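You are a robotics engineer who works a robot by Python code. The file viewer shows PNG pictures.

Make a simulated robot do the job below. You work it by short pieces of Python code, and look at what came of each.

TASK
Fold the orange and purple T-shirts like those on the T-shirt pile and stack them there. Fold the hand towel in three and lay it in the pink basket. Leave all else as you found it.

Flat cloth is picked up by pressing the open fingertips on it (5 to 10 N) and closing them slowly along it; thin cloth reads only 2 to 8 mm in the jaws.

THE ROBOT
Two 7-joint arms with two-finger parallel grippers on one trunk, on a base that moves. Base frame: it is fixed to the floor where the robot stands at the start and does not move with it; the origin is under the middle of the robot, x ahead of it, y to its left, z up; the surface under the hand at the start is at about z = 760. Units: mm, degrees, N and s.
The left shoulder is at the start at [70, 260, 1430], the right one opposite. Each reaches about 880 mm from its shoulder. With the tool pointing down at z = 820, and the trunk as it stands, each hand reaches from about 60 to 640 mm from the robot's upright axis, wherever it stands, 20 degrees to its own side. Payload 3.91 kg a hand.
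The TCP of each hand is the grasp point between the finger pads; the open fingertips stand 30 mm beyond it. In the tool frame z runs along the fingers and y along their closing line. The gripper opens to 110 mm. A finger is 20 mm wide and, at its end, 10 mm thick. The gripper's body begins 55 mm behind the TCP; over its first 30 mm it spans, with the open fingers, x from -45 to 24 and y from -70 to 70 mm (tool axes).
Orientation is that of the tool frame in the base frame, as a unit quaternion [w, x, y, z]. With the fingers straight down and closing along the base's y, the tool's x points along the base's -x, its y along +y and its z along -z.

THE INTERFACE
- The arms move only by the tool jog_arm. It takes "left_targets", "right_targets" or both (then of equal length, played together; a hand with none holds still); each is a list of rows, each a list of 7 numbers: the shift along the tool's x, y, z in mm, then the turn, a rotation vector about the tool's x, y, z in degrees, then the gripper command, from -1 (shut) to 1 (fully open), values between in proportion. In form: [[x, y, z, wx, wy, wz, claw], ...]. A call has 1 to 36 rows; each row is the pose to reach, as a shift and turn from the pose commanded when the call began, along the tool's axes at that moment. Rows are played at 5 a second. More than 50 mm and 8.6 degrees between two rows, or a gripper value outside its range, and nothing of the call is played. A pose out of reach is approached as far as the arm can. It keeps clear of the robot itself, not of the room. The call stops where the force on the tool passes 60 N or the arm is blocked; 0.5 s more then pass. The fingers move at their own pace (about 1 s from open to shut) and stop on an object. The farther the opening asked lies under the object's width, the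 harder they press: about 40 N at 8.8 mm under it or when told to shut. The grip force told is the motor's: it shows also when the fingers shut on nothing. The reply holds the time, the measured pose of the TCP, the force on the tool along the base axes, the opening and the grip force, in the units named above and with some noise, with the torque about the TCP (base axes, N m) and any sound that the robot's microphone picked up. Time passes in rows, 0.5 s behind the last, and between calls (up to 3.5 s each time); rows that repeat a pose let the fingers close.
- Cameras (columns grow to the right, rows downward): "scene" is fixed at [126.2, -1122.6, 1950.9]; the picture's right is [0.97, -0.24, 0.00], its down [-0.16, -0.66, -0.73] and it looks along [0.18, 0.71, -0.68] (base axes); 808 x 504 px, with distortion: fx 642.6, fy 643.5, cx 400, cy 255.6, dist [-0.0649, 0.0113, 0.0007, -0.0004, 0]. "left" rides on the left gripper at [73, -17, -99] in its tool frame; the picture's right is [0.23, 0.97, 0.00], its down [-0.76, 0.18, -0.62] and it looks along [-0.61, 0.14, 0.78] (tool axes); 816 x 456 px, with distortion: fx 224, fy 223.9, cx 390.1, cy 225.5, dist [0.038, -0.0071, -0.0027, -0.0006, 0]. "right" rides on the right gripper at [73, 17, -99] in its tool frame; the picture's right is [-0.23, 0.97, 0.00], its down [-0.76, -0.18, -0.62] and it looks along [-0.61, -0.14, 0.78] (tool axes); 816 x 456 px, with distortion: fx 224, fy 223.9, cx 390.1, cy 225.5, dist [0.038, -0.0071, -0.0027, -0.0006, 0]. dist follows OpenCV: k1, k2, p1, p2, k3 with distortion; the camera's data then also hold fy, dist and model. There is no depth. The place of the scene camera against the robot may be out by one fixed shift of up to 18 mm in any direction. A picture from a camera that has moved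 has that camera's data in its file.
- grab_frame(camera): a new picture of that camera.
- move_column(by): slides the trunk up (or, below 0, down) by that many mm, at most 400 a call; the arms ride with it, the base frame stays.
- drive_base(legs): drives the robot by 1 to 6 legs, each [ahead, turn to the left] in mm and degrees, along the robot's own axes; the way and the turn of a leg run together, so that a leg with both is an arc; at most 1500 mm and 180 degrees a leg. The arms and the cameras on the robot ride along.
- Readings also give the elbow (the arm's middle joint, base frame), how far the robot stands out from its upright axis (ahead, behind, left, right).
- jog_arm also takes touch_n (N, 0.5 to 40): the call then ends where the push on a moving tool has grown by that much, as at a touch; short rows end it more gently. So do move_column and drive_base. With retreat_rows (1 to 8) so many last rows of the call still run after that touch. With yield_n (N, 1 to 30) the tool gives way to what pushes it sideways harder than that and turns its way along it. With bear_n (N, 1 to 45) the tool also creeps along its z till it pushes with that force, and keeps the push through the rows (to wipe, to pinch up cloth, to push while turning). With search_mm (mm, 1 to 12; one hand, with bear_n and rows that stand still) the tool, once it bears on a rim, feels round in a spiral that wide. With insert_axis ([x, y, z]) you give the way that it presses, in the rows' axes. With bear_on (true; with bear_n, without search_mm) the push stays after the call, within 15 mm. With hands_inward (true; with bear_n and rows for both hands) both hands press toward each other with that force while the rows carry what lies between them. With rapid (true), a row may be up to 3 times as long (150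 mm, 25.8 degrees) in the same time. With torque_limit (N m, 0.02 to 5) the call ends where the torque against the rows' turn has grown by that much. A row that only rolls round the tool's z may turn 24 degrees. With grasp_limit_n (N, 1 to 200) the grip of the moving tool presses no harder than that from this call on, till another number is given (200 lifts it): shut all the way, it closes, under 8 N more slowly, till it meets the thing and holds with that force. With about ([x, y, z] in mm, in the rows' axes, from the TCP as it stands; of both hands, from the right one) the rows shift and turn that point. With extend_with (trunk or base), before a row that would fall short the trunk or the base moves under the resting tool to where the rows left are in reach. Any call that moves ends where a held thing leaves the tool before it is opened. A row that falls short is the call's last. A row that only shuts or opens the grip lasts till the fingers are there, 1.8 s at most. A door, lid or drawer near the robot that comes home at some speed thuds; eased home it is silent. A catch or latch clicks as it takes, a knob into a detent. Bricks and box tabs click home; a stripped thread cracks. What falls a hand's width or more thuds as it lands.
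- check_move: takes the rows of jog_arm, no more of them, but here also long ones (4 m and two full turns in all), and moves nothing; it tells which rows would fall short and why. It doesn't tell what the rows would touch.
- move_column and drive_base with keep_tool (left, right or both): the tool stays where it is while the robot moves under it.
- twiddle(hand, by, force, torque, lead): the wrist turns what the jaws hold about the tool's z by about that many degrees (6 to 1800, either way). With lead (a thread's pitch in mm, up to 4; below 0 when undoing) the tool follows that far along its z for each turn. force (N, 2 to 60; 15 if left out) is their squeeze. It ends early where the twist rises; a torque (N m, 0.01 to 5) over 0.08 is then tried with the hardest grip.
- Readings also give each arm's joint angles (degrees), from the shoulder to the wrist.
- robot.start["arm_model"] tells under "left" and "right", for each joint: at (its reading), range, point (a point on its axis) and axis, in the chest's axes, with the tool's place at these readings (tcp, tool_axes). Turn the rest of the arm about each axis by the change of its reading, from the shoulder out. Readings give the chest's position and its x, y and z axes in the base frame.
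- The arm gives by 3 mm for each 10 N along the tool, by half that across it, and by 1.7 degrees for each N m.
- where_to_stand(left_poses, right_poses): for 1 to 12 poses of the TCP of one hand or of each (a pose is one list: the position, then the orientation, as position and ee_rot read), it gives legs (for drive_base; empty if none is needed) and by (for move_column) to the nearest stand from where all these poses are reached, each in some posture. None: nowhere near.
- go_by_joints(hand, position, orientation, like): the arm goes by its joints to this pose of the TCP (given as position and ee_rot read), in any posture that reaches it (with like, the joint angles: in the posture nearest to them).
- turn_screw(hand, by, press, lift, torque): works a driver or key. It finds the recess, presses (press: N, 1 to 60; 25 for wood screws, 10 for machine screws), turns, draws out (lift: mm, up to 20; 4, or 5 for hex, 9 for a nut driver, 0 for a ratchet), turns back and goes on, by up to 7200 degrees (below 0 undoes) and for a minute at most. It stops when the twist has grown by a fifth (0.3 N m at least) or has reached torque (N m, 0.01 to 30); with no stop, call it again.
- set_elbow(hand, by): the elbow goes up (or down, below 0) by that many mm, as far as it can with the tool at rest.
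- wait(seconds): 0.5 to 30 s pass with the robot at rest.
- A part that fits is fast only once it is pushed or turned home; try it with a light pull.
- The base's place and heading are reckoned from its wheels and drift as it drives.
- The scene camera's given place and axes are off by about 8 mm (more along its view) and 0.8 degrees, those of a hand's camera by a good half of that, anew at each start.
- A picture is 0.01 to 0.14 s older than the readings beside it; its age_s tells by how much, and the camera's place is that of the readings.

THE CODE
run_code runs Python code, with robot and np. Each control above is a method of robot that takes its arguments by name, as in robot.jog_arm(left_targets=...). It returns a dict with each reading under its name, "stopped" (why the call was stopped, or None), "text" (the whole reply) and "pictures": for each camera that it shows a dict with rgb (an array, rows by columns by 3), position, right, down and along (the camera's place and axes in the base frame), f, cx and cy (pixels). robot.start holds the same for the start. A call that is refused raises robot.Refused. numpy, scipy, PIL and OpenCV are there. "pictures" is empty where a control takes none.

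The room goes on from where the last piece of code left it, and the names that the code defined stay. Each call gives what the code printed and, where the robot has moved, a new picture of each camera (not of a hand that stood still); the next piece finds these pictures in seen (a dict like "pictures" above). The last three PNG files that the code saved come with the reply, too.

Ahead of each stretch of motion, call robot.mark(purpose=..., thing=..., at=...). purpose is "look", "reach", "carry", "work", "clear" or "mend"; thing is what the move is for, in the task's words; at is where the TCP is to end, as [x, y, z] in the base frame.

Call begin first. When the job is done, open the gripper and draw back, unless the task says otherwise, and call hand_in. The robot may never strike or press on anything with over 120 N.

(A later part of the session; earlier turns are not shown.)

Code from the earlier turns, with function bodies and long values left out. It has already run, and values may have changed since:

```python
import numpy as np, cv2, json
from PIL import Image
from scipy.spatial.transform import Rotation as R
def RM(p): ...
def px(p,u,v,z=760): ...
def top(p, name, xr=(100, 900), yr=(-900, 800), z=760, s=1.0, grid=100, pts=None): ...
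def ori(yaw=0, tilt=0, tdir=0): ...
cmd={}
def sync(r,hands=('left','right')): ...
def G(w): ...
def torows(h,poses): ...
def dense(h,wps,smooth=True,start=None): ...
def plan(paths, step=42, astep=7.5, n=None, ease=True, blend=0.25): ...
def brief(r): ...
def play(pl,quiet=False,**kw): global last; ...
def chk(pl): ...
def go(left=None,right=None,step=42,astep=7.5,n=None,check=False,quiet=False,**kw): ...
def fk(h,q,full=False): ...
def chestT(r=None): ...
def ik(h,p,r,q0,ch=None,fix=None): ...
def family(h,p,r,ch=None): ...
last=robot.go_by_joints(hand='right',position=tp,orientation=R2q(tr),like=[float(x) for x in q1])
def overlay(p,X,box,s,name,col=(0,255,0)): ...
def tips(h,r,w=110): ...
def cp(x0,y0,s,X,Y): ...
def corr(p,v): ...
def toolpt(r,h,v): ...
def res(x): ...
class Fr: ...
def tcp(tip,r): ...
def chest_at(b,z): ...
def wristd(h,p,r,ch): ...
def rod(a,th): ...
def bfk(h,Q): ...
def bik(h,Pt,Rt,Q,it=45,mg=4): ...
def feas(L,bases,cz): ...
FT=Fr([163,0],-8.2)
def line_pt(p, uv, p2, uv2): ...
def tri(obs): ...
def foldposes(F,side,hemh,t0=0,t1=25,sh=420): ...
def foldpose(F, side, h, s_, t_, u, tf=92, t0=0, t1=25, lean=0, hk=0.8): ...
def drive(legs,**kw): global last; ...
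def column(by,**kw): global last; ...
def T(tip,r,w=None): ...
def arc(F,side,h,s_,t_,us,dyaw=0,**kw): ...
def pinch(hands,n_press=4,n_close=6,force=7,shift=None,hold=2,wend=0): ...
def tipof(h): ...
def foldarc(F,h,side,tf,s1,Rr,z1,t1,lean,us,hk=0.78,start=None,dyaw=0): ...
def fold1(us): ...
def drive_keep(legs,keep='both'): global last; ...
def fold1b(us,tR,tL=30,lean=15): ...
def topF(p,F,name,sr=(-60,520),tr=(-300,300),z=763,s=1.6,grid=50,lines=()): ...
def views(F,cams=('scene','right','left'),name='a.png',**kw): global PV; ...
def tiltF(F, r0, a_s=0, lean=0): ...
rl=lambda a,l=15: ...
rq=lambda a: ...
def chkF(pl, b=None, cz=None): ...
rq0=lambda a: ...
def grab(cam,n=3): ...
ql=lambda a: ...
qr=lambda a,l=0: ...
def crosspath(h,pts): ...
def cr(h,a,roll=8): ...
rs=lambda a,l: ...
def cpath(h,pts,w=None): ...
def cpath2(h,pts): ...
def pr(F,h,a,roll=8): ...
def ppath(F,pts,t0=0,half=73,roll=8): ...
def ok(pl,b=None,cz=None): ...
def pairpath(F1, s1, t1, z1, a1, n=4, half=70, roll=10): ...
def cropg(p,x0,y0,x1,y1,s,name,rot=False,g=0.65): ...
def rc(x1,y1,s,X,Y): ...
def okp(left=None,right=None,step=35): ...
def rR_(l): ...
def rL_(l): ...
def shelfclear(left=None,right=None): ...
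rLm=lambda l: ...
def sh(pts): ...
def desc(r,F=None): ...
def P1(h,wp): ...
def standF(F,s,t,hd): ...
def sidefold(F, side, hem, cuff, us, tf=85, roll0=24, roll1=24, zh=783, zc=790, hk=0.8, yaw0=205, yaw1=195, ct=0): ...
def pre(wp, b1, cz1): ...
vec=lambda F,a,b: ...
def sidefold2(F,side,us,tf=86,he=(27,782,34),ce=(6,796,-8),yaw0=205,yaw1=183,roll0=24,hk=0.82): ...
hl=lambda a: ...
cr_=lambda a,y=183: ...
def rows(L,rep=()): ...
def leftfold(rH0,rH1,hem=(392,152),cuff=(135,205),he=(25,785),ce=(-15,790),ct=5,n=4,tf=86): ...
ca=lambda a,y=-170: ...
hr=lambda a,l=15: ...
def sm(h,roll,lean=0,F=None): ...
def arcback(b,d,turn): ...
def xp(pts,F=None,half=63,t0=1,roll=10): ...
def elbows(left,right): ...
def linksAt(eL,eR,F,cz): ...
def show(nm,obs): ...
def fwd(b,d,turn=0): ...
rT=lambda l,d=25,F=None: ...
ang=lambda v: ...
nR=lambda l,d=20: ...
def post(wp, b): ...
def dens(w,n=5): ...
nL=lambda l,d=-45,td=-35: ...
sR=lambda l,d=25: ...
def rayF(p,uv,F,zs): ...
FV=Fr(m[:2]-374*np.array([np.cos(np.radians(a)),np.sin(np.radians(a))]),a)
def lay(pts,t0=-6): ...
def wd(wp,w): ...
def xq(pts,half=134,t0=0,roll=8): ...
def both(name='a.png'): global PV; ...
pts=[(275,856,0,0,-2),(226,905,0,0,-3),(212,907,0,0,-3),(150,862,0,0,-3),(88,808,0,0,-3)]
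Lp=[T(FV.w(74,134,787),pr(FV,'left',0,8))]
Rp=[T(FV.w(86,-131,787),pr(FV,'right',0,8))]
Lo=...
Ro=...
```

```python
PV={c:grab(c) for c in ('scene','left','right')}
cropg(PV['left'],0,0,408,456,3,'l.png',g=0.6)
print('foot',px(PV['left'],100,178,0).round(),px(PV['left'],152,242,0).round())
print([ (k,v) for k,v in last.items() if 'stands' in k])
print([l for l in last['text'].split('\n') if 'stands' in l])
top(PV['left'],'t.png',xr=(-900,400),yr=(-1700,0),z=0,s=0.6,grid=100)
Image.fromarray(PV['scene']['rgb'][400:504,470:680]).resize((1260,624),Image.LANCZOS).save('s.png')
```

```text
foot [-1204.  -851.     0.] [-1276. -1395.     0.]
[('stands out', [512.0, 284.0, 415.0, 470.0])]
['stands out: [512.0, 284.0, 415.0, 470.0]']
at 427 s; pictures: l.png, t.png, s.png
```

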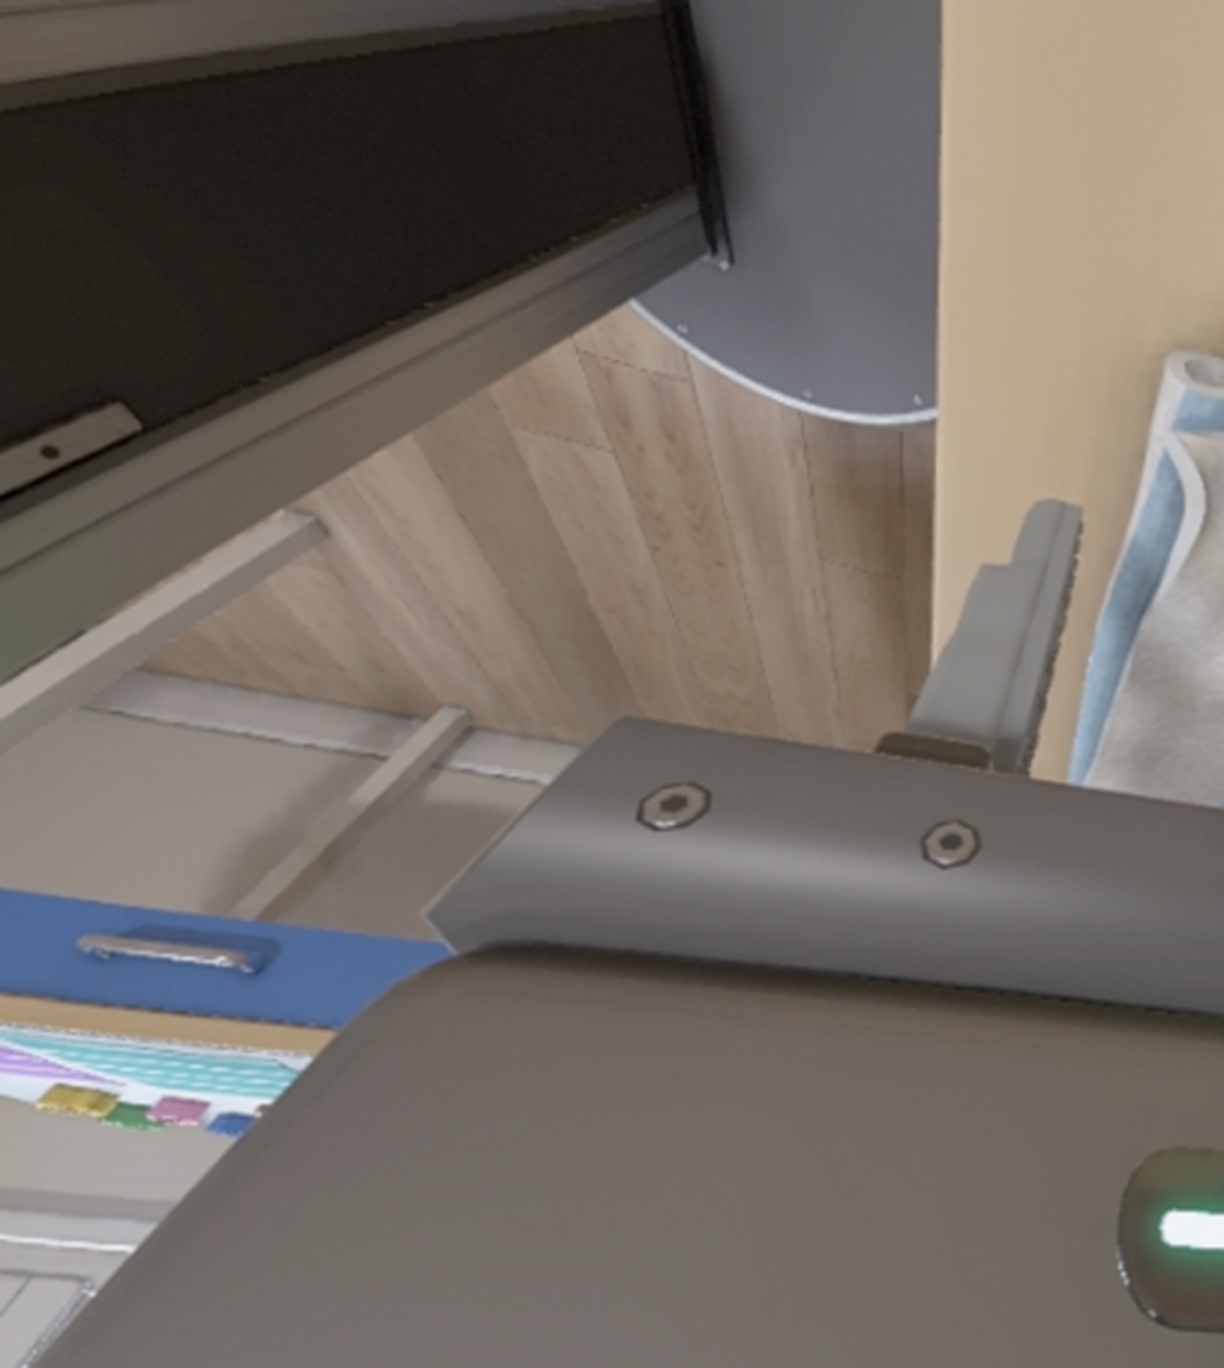

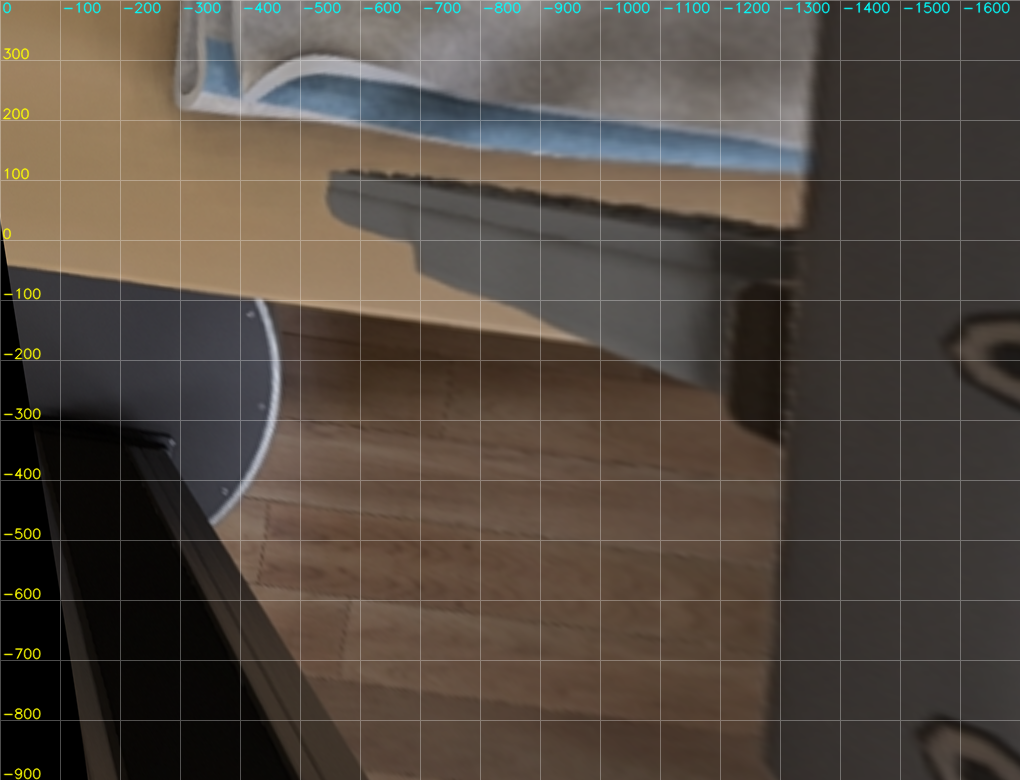

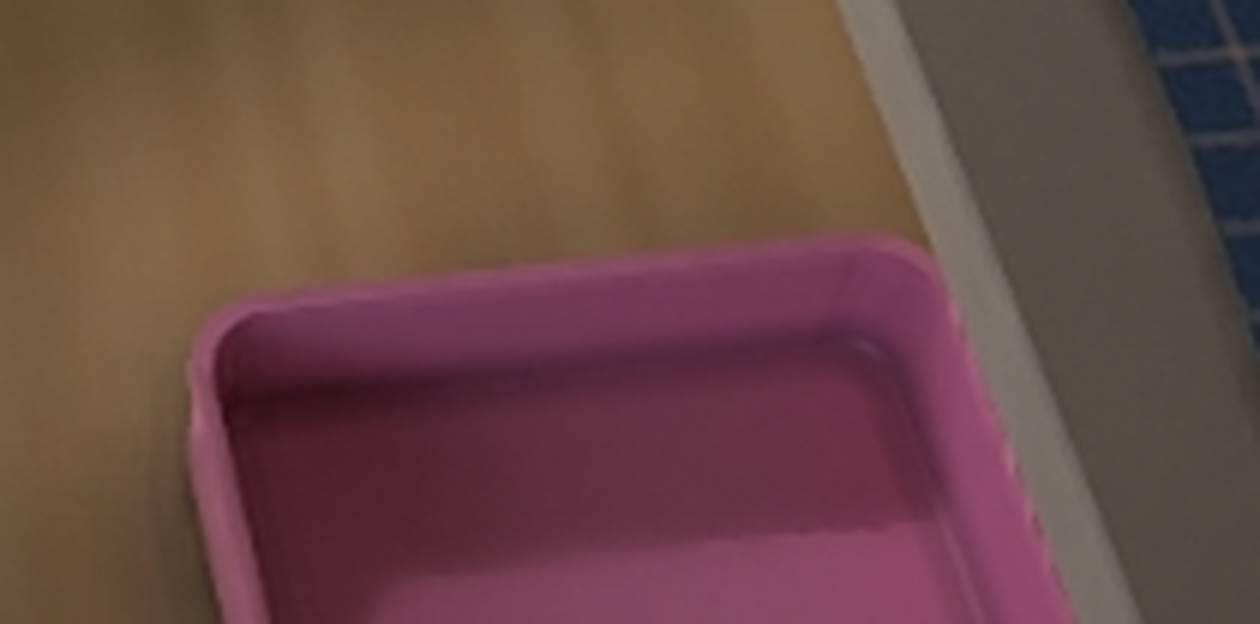

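```python
Lp=[T(FV.w(75,127,795),pr(FV,'left',4,8),48),T(FV.w(76,127,772),pr(FV,'left',5,8),48)]
Rp=[T(FV.w(72,-122,795),pr(FV,'right',4,8),48),T(FV.w(73,-122,772),pr(FV,'right',5,8),48)]
print(okp(Lp,Rp))
robot.mark(purpose='reach',thing='hand towel',at=[float(v) for v in Lp[-1][0]])
go(Lp,Rp,step=14)
both('b.png')
```

```text
ok
t=428.2 stopped=None
 left p=[228.2, -17.6, 803.2] F=[0.2, 0.0, 0.0] w=48.2 f=0.0 j=[76, 15, -126, 122, -53, -39, 102] el=[364, 183, 1168]
 right p=[203.3, -271.2, 800.1] F=[-0.3, -1.6, 2.3] w=48.2 f=0.1 j=[66, 26, -111, 120, -64, -39, 84] el=[218, -535, 1122]
 base=[-106.2, -83.9, -8.7] chest z=1276
 left joints allow a turn about the tool's z of: [280.0, -70.0] | right joints allow a turn about the tool's z of: [90.0, -260.0] | stops so far: 1
at 428 s; pictures: scene, right, left, b.png
```

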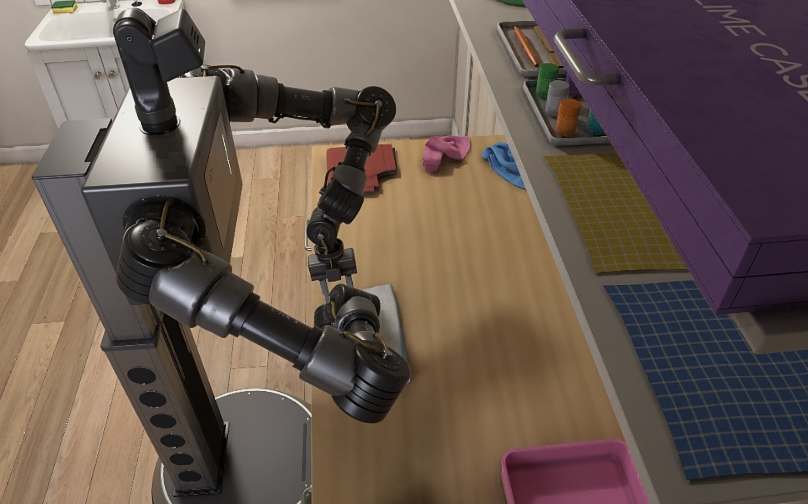

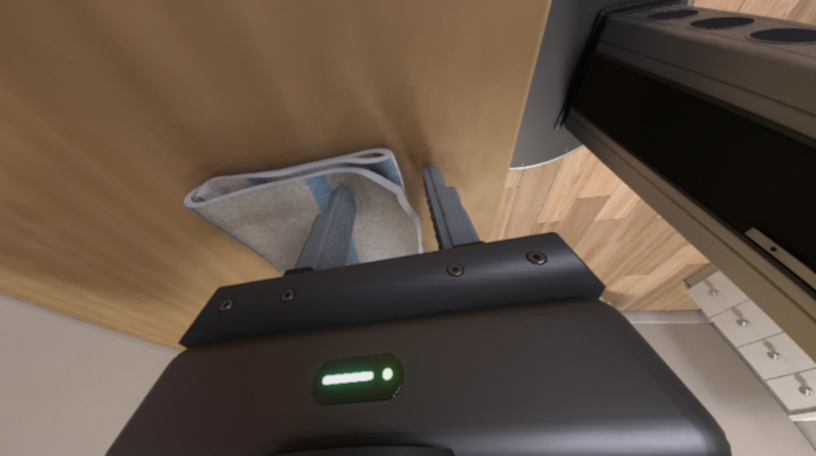

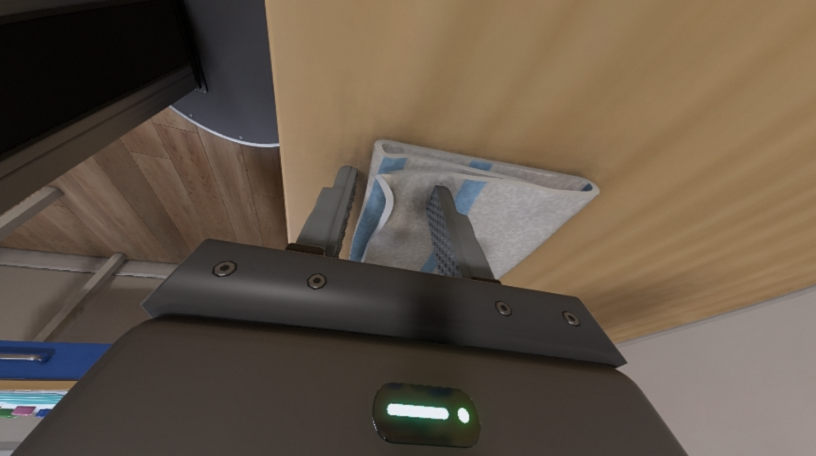

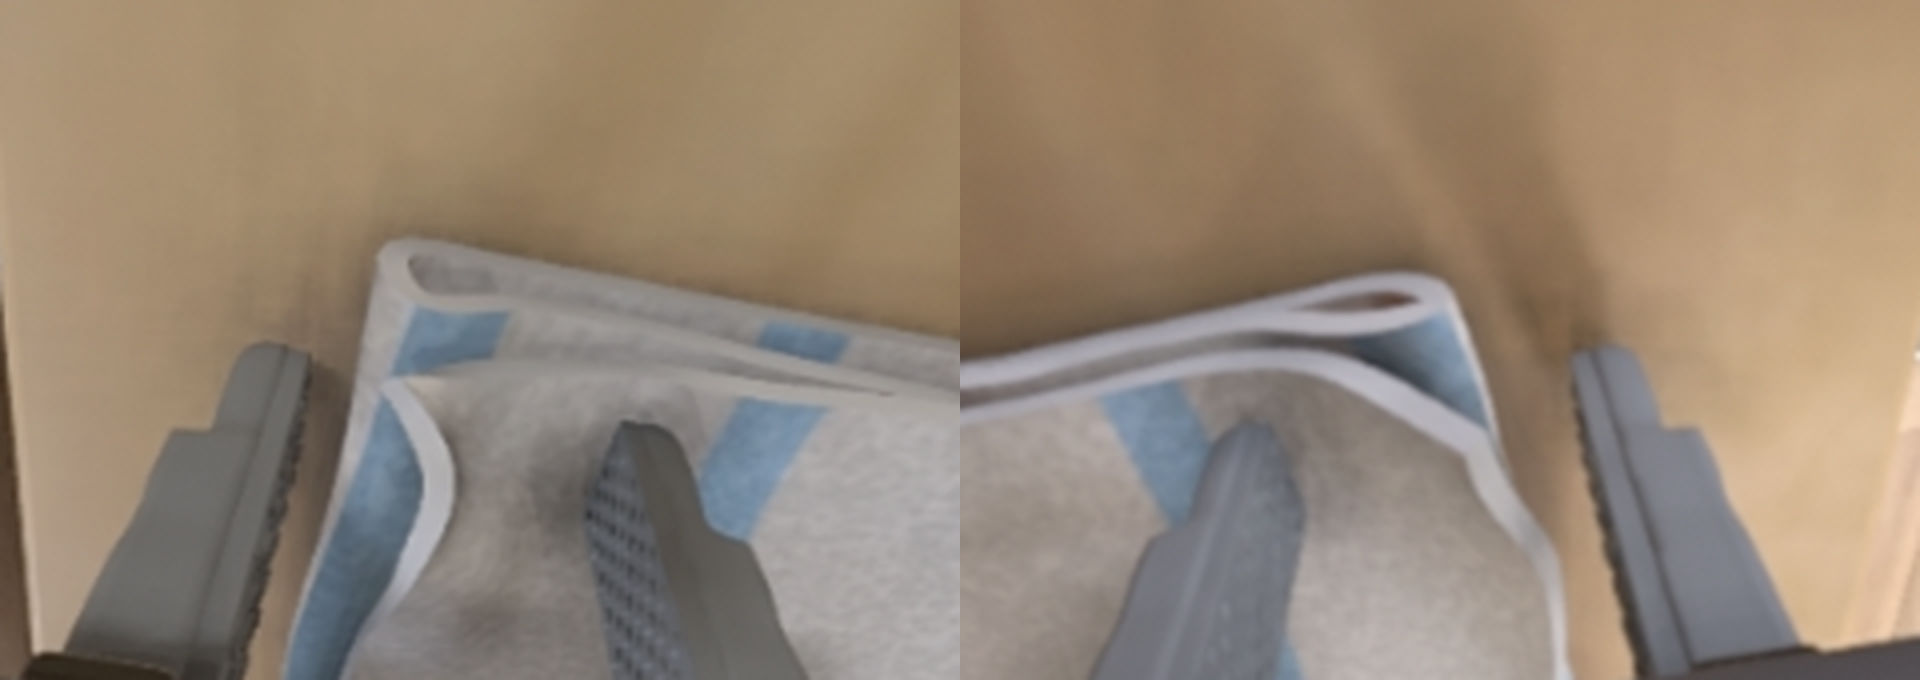

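```python
pinch(['left','right'],n_press=3,n_close=6,force=6,shift={'left':vec(FV,18,0),'right':vec(FV,17,0)})
print(FV.l(tipof('left')),FV.l(tipof('right')),tipof('left')[2],tipof('right')[2])
both('b.png')
```

```text
t=430.6 stopped=None
 left p=[245.2, -19.8, 800.8] F=[-1.3, -0.5, 6.6] w=7.6 f=25.8 j=[76, 16, -126, 119, -52, -37, 98] el=[365, 186, 1166]
 right p=[219.1, -272.4, 798.6] F=[-1.4, 0.6, 6.2] w=7.2 f=22.5 j=[66, 26, -109, 118, -62, -37, 80] el=[216, -538, 1125]
 base=[-106.3, -83.9, -8.7] chest z=1274
 left joints allow a turn about the tool's z of: [270.0, -80.0] | right joints allow a turn about the tool's z of: [90.0, -260.0] | stops so far: 1
[ 94.91566352 126.39541658] [  89.15798308 -119.13373399] 771.2050060069029 769.0050060069029
at 431 s; pictures: scene, right, left, b.png
```

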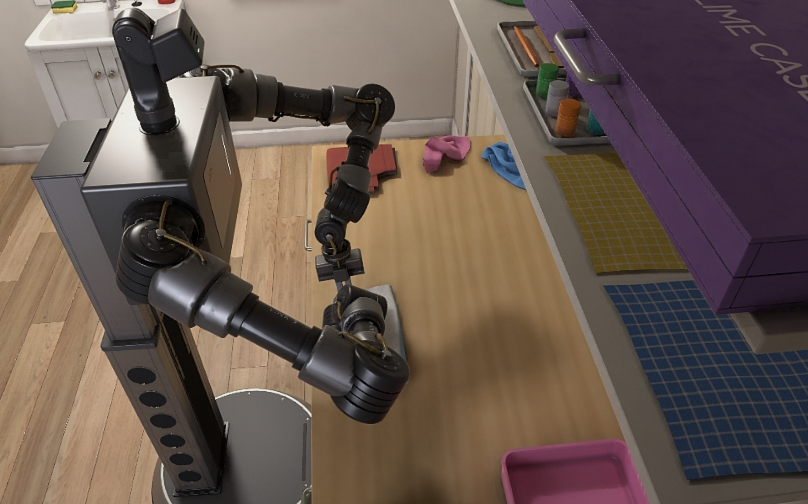

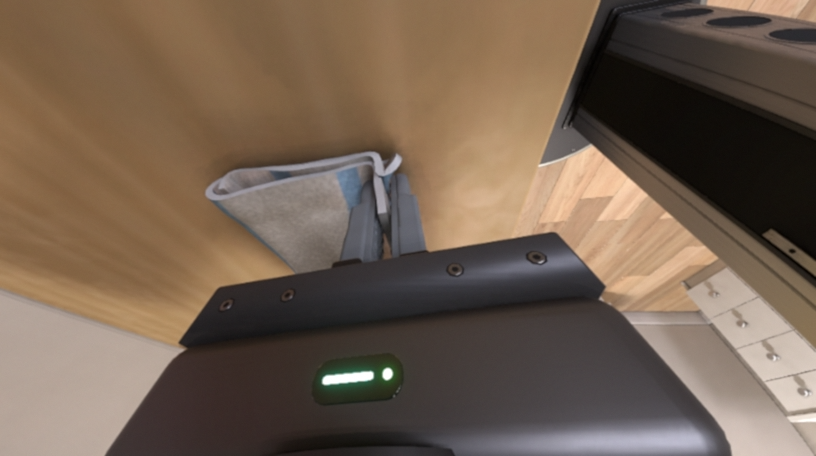

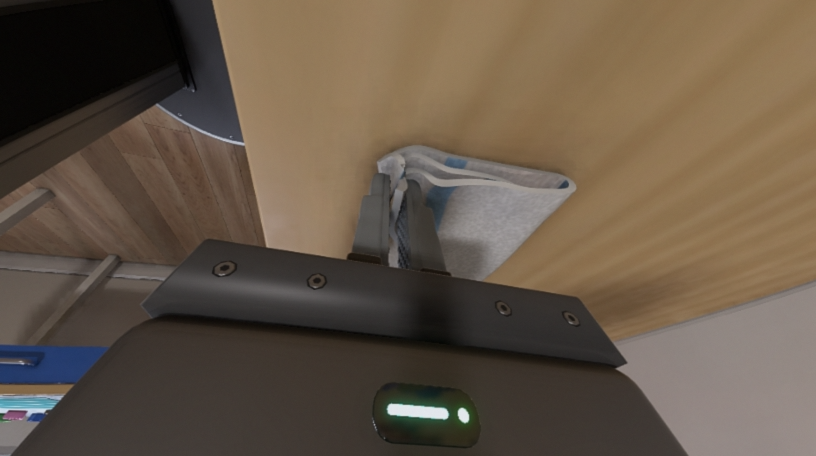

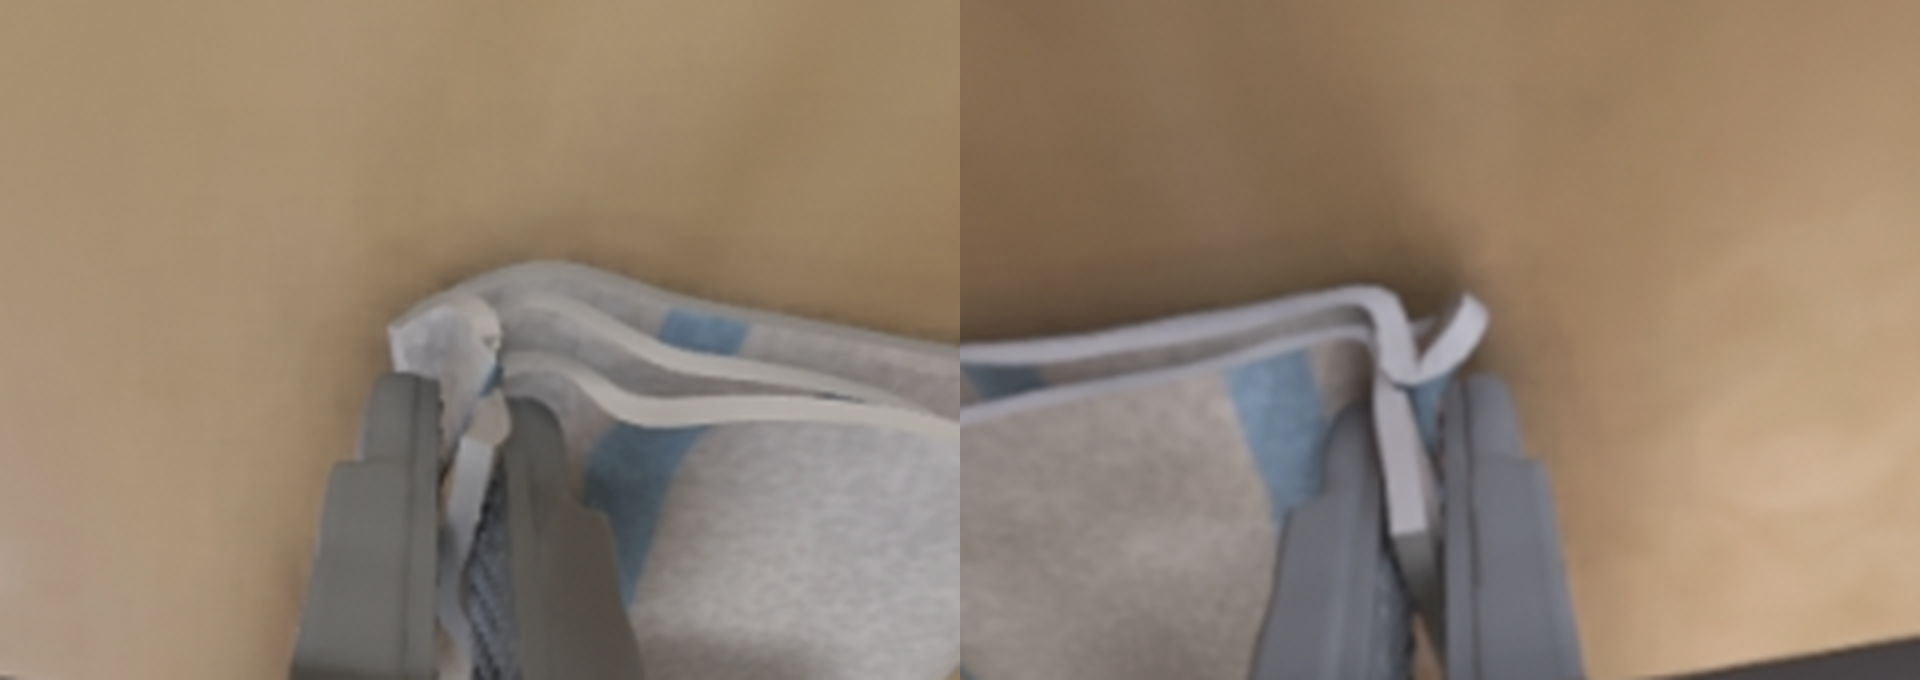

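```python
FK=Fr(FT.w(390,-670,0)[:2],FT.a)
def mv(wp,ba,bb,dz=0):
    Rz=R.from_euler('z',bb[2]-ba[2],degrees=True); p,r,g=wp
    return (Rz.apply(np.array(p)-[ba[0],ba[1],0])+[bb[0],bb[1],dz],Rz*r,g)
def elbF(path,b,cz,pre_path=None):
    # path: world poses with the base at b and the chest at cz
    b0=last['robot x, y, heading']; c,A=chestT(); dz=last['chest position'][2]-cz; out={}
    for h,Lx in path.items():
        q=np.array(last[h+'_joint angles']); rows=[]
        for wp in (pre_path[h] if pre_path else []):
            q,e=ik(h,wp[0],wp[1],q)
        for wp in Lx:
            p,r,_=mv(wp,b,b0,dz); q,e=ik(h,p,r,q)
            E=fk(h,q,True)[2][3]@A.T+c; E=mv((E,R.identity(),0),b0,b,-dz)[0]
            rows.append((round(FT.l(E)[0]),round(E[2])))
        out[h]=rows
    return out
b0=last['robot x, y, heading']
lift=[(125,803,8,0,2),(200,885,22,0,2),(255,975,42,0,1),(300,1045,55,0,0)]
Ll,Rl=xp(lift,F=FV,half=123,t0=3,roll=10)
print(okp(Ll,Rl),elbows(Ll,Rl))
for b in ((45,-380,-38),(15,-450,-30),(0,-490,-25)):
    lc,rc=mv(Ll[-1],b0,b),mv(Rl[-1],b0,b)
    Lk,Rk=xp([(150,985,45),(185,915,38),(120,850,25),(72,790,12)],F=FK,half=123,t0=0,roll=12)
    path={'left':[lc]+dens([lc]+Lk,4),'right':[rc]+dens([rc]+Rk,4)}
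    for cz in (1275,1225):
        pp={'left':dens([cmd['left']]+Ll,3),'right':dens([cmd['right']]+Rl,3)}
        full={h:[mv(w,b0,b,cz-1275) for w in pp[h]]+path[h] for h in pp}
        e=elbF(path,b,cz,pp)
        print(b,cz,ok(full,b,cz),'L',e['left'][::4],'R',e['right'][::4])
    print(FK.l(lc[0]).round(),FK.l(rc[0]).round())
```

```text
ok {'left': (177, 1393), 'right': (163, 1289)}
(45, -380, -38) 1275 ok L [(441, 1393), (461, 1352), (484, 1305), (485, 1265), (483, 1221)] R [(102, 1289), (121, 1241), (171, 1212), (167, 1197), (183, 1173)]
(45, -380, -38) 1225 ok L [(437, 1387), (454, 1344), (482, 1291), (486, 1251), (489, 1206)] R [(103, 1291), (118, 1219), (168, 1192), (163, 1177), (178, 1156)]
[ 64. 131.] [ -47. -100.]
(15, -450, -30) 1275 ok L [(414, 1393), (441, 1347), (453, 1300), (453, 1262), (449, 1220)] R [(158, 1289), (155, 1239), (192, 1210), (188, 1193), (198, 1171)]
(15, -450, -30) 1225 ok L [(406, 1387), (434, 1336), (450, 1283), (454, 1246), (454, 1204)] R [(158, 1291), (154, 1218), (191, 1190), (187, 1173), (197, 1152)]
[ 60. 131.] [ -18. -113.]
(0, -490, -25) 1275 ok L [(396, 1393), (421, 1343), (428, 1296), (428, 1260), (424, 1219)] R [(195, 1289), (181, 1239), (212, 1210), (208, 1191), (215, 1169)]
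(0, -490, -25) 1225 ok L [(385, 1387), (413, 1329), (425, 1277), (428, 1242), (428, 1202)] R [(194, 1291), (181, 1219), (211, 1189), (208, 1171), (215, 1149)]
[ 55. 136.] [  -2. -114.]
at 431 s; pictures: scene
```

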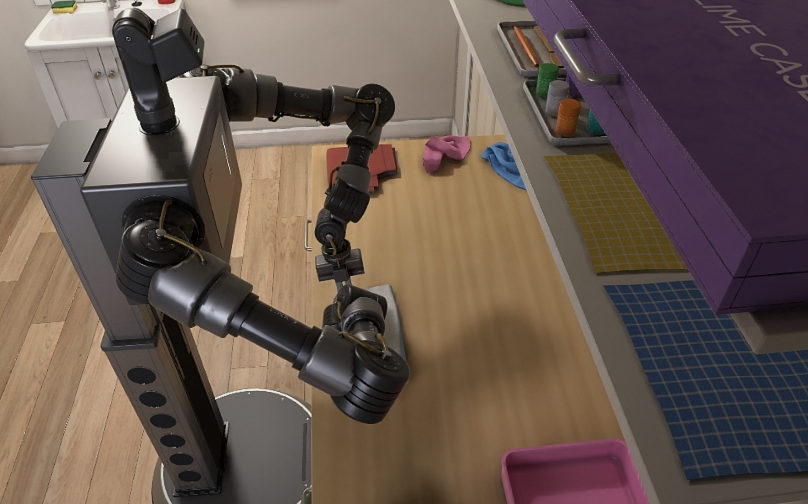

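```python
Ll,Rl=xp([(118,800,8,0,2),(200,885,22,0,2)],F=FV,half=123,t0=3,roll=10)
robot.mark(purpose='carry',thing='hand towel',at=[float(v) for v in FK.w(70,0,815)])
go(Ll,Rl,step=26)
both('b.png')
```

```text
t=432.6 stopped=None
 left p=[344.6, -26.1, 910.6] F=[0.4, 0.0, 0.7] w=6.9 f=22.9 j=[91, 18, -122, 126, -58, -41, 103] el=[382, 198, 1268]
 right p=[320.3, -282.0, 912.9] F=[0.6, 1.4, 0.6] w=6.9 f=21.3 j=[80, 28, -104, 124, -67, -39, 83] el=[235, -557, 1212]
 base=[-106.2, -83.9, -8.7] chest z=1278
 left joints allow a turn about the tool's z of: [280.0, -70.0] | right joints allow a turn about the tool's z of: [90.0, -260.0] | stops so far: 1
at 433 s; pictures: scene, right, left, b.png
```

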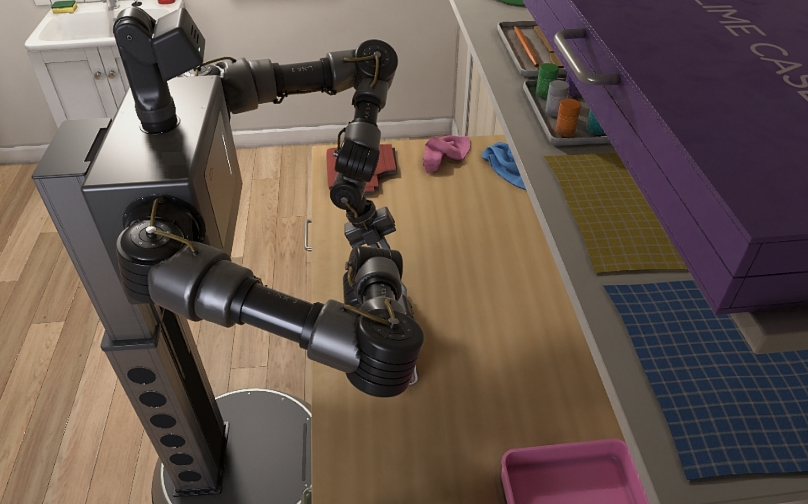

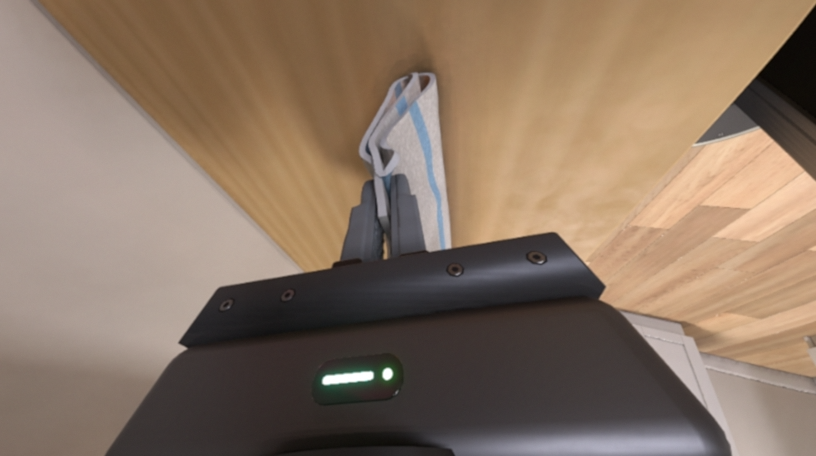

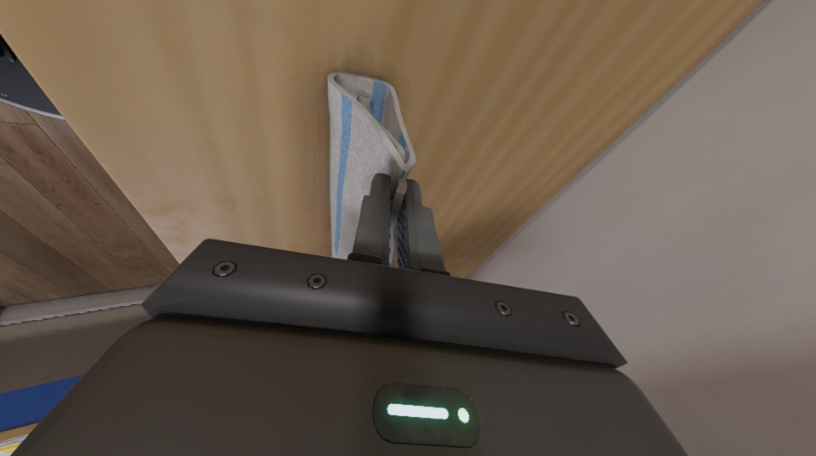

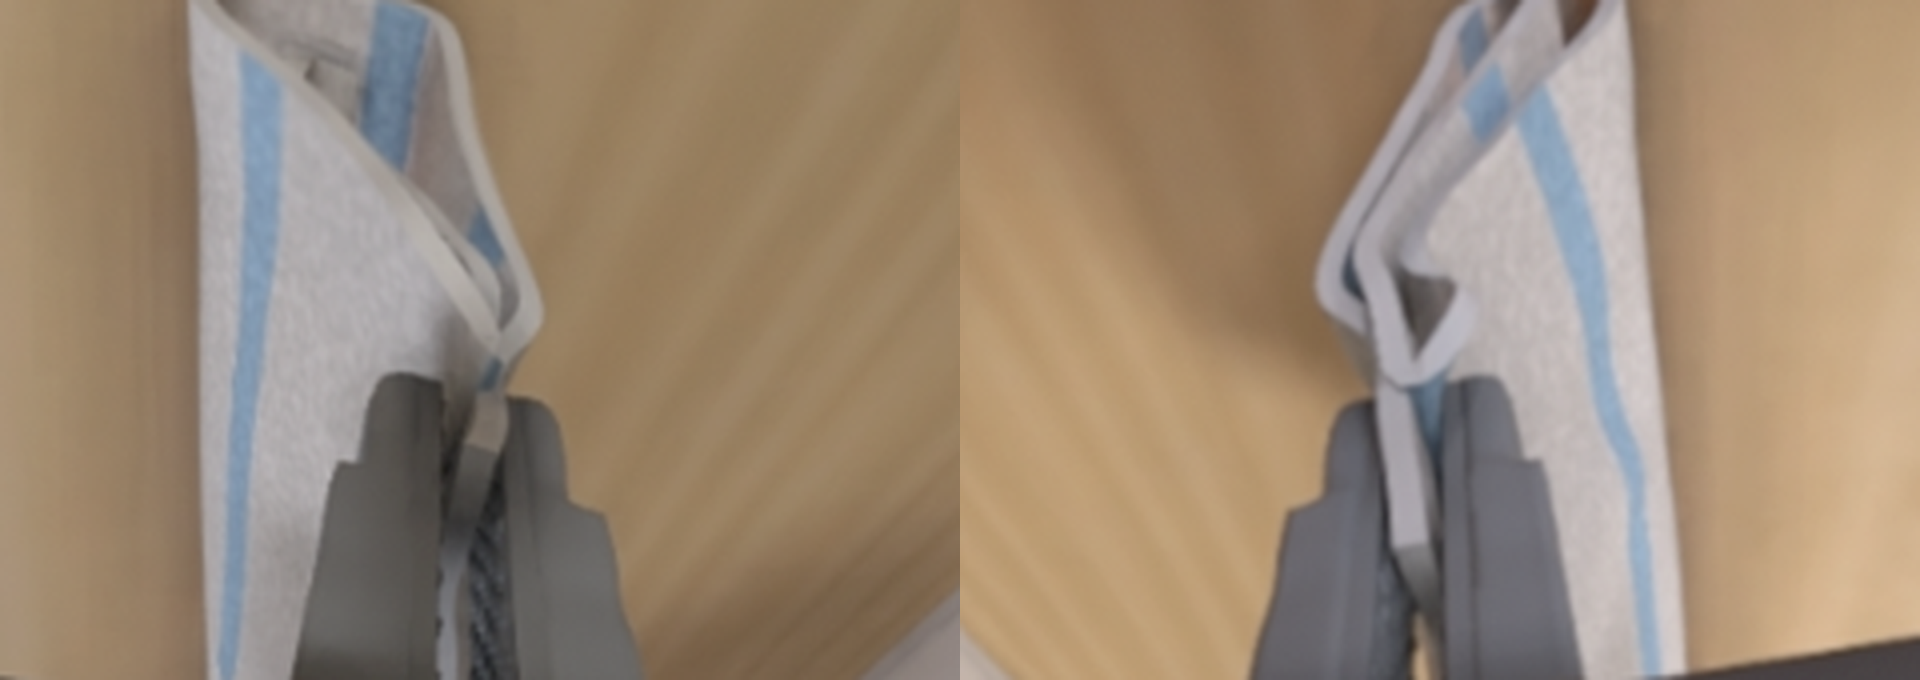

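```python
Ll,Rl=xp([(255,960,40,0,1),(320,1028,58,0,0)],F=FV,half=123,t0=3,roll=18)
print(okp(Ll,Rl),elbows(Ll,Rl))
go(Ll,Rl,step=32)
FB=Fr(last['robot x, y, heading'][:2],last['robot x, y, heading'][2])
print(FB.l(np.array(last['left_elbow'])),FB.l(np.array(last['right_elbow'])))
PV={c:grab(c) for c in ('scene','left','right')}
cropg(PV['left'],0,0,500,300,3,'l.png',g=0.7)
```

```text
ok {'left': (152, 1287), 'right': (102, 1199)}
t=435.0 stopped=None
 left p=[450.0, -30.2, 1039.8] F=[-0.3, -3.2, 0.4] w=6.9 f=22.2 j=[92, 34, -113, 130, -38, -68, 62] el=[354, 297, 1277]
 right p=[430.9, -296.4, 1043.2] F=[0.5, 2.0, -1.4] w=6.9 f=21.6 j=[75, 42, -91, 125, -31, -57, 31] el=[176, -624, 1198]
 base=[-106.2, -83.9, -8.7] chest z=1277
 left joints allow a turn about the tool's z of: [240.0, -110.0] | right joints allow a turn about the tool's z of: [150.0, -210.0] | stops so far: 1
[396.75001509 446.34846872] [ 361.02112245 -491.64861349]
at 436 s; pictures: scene, right, left, l.png
```

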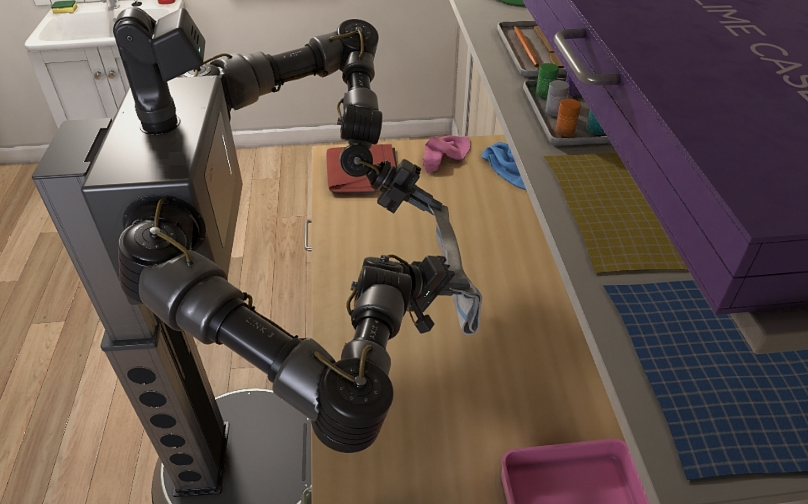

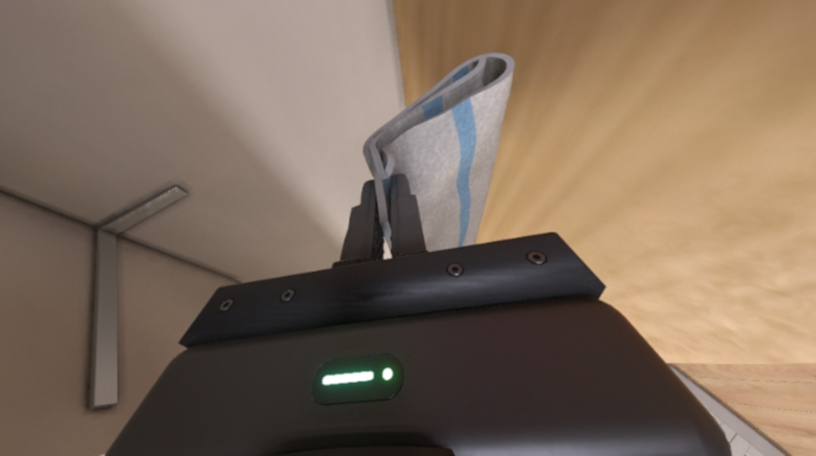

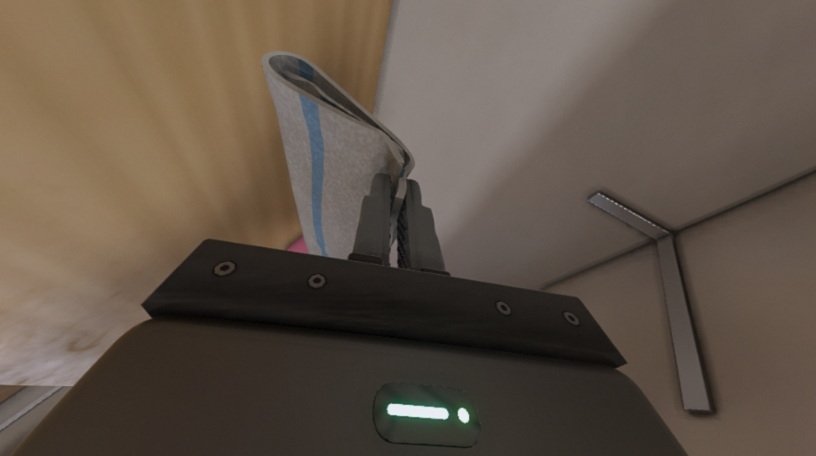

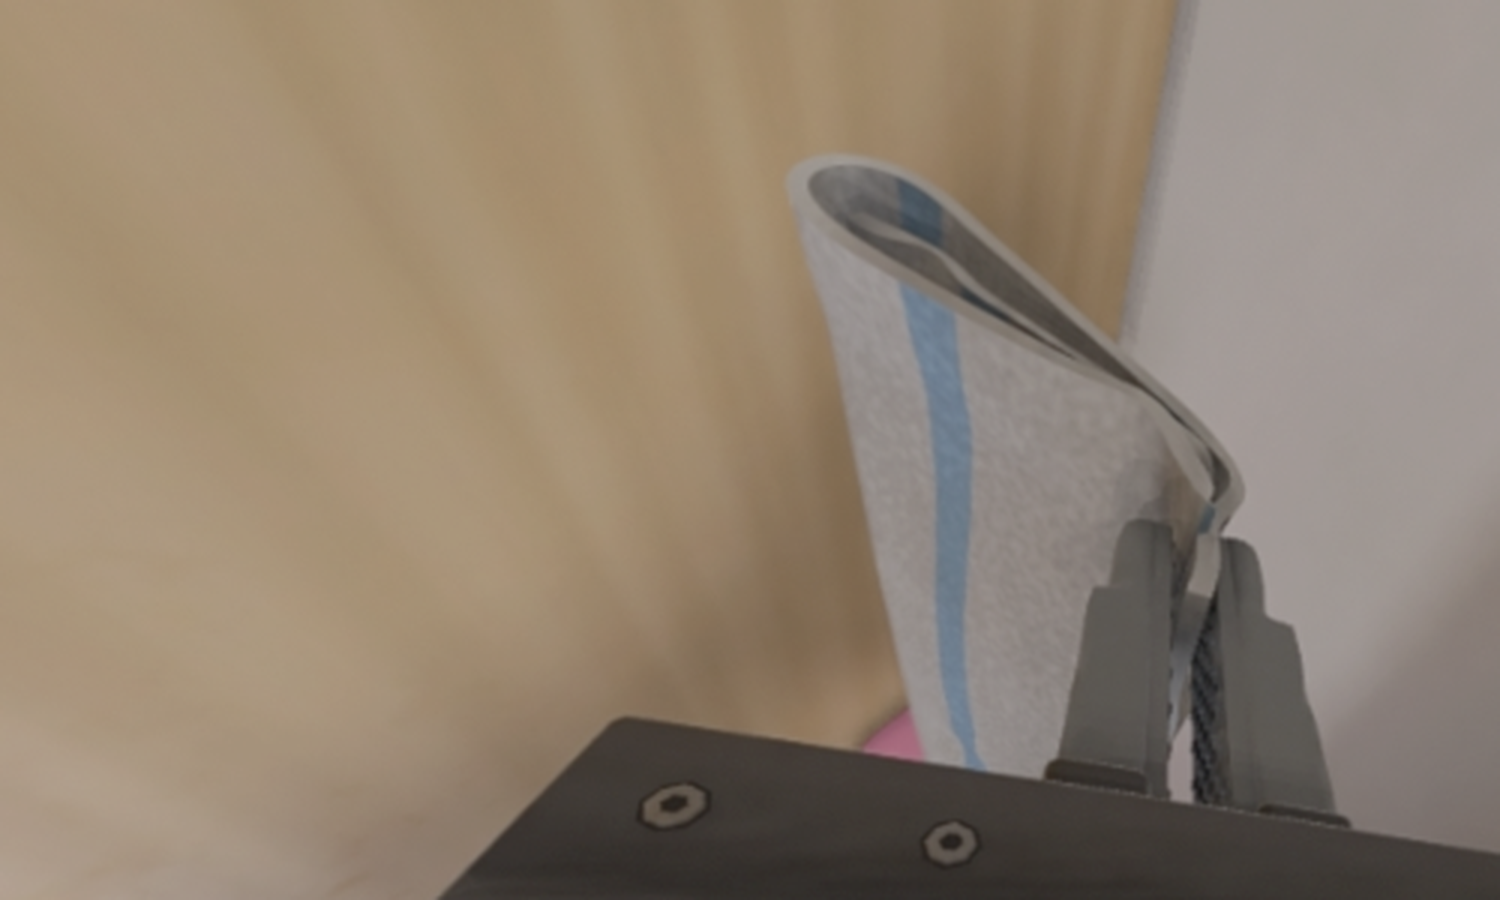

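```python
def sim(b,legs):
    out=[]
    for d,t in legs:
        c=d*(np.sinc(np.radians(t)/2/np.pi)); a=np.radians(b[2]+t/2); b=(b[0]+c*np.cos(a),b[1]+c*np.sin(a),b[2]+t); out.append(b)
    return out
legs=[[20,-59],[245,0],[85,31]]
for b in sim(last['robot x, y, heading'],legs):
    F=Fr(b[:2],b[2]); print(np.round(b),FT.l(np.r_[b[:2],0]).round(),'col',FT.l(F.w(-75,85,0)).round(),'R',F.w(575,-125,0).round(),'L',F.w(575,125,0).round(),'el',FT.l(F.w(397,446,0)).round())
print('bracket',px(PV['left'],700,412,1379).round(),px(PV['left'],668,235,1379).round())
drive([legs[0]])
```

```text
[-91. -96. -68.] [-238. -131.] col [-203.  -23.] R [  11. -675.    0.] L [ 243. -580.    0.] el [ 348. -247.]
[   2. -322.  -68.] [-114. -342.] col [ -78. -234.] R [ 104. -902.    0.] L [ 336. -807.    0.] el [ 472. -458.]
[  53. -389.  -37.] [ -53. -400.] col [ -79. -290.] R [ 440. -833.    0.] L [ 589. -632.    0.] el [ 509. -198.]
bracket [ 562. -170. 1379.] [ 851. -205. 1379.]
t=439.6 stopped=None
 left p=[236.6, -552.6, 1039.0] F=[-1.7, -0.4, 0.0] w=6.6 f=21.6 j=[92, 34, -113, 130, -38, -68, 62] el=[473, -304, 1275]
 right p=[-2.5, -668.0, 1043.8] F=[2.1, 0.3, 0.1] w=6.9 f=21.2 j=[74, 42, -90, 125, -29, -57, 30] el=[-414, -613, 1194]
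 base=[-91.0, -96.8, -68.4] chest z=1277
 stops so far: 1
at 440 s; pictures: scene, right, left
```

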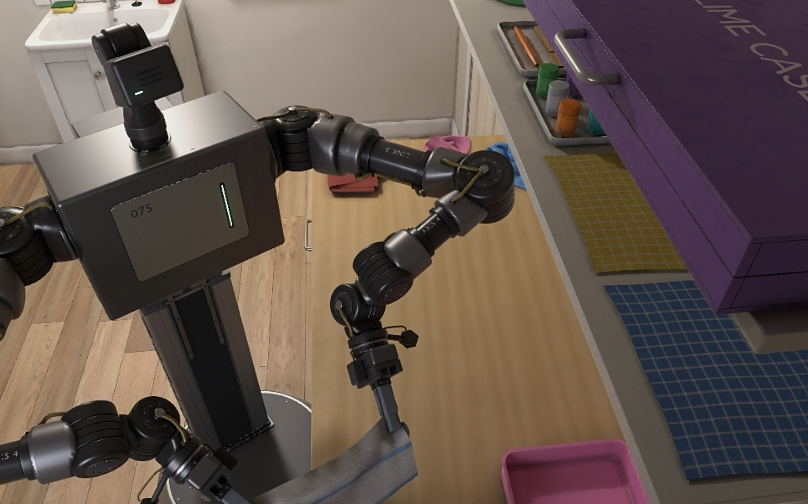

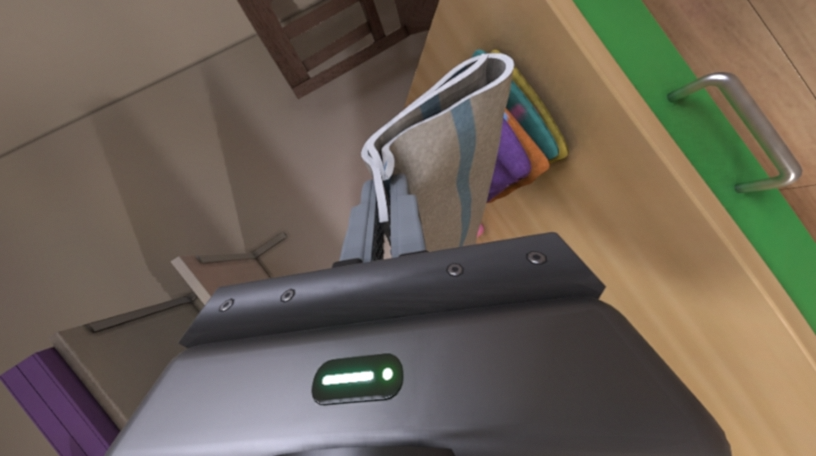

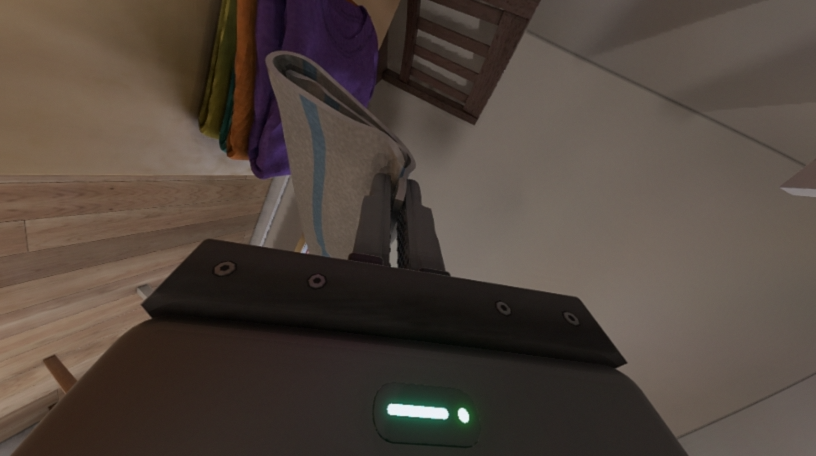

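```python
PV={c:grab(c) for c in ('scene','left','right')}
FB=Fr(last['robot x, y, heading'][:2],last['robot x, y, heading'][2])
show('chair top corner',[(PV['left'],(475,124)),(PV['right'],(298,97))])
show('chair other',[(PV['left'],(383,74)),(PV['right'],(405,30))])
show('towel bottom left',[(PV['left'],(272,56)),(PV['scene'],(417,474))])
cropg(PV['left'],170,0,560,260,4,'l.png',g=0.6)
cropg(PV['right'],220,0,620,260,4,'r.png',g=0.7)
```

```text
chair top corner [  287. -1029.   982.] robot [1006.    8.] [2.1 2.3]
chair other [  271. -1025.   716.] robot [996.  -5.] [5.6 6.6]
towel bottom left [ 272. -590.  895.] robot [592. 156.] [15.   5.4]
at 440 s; pictures: l.png, r.png
```

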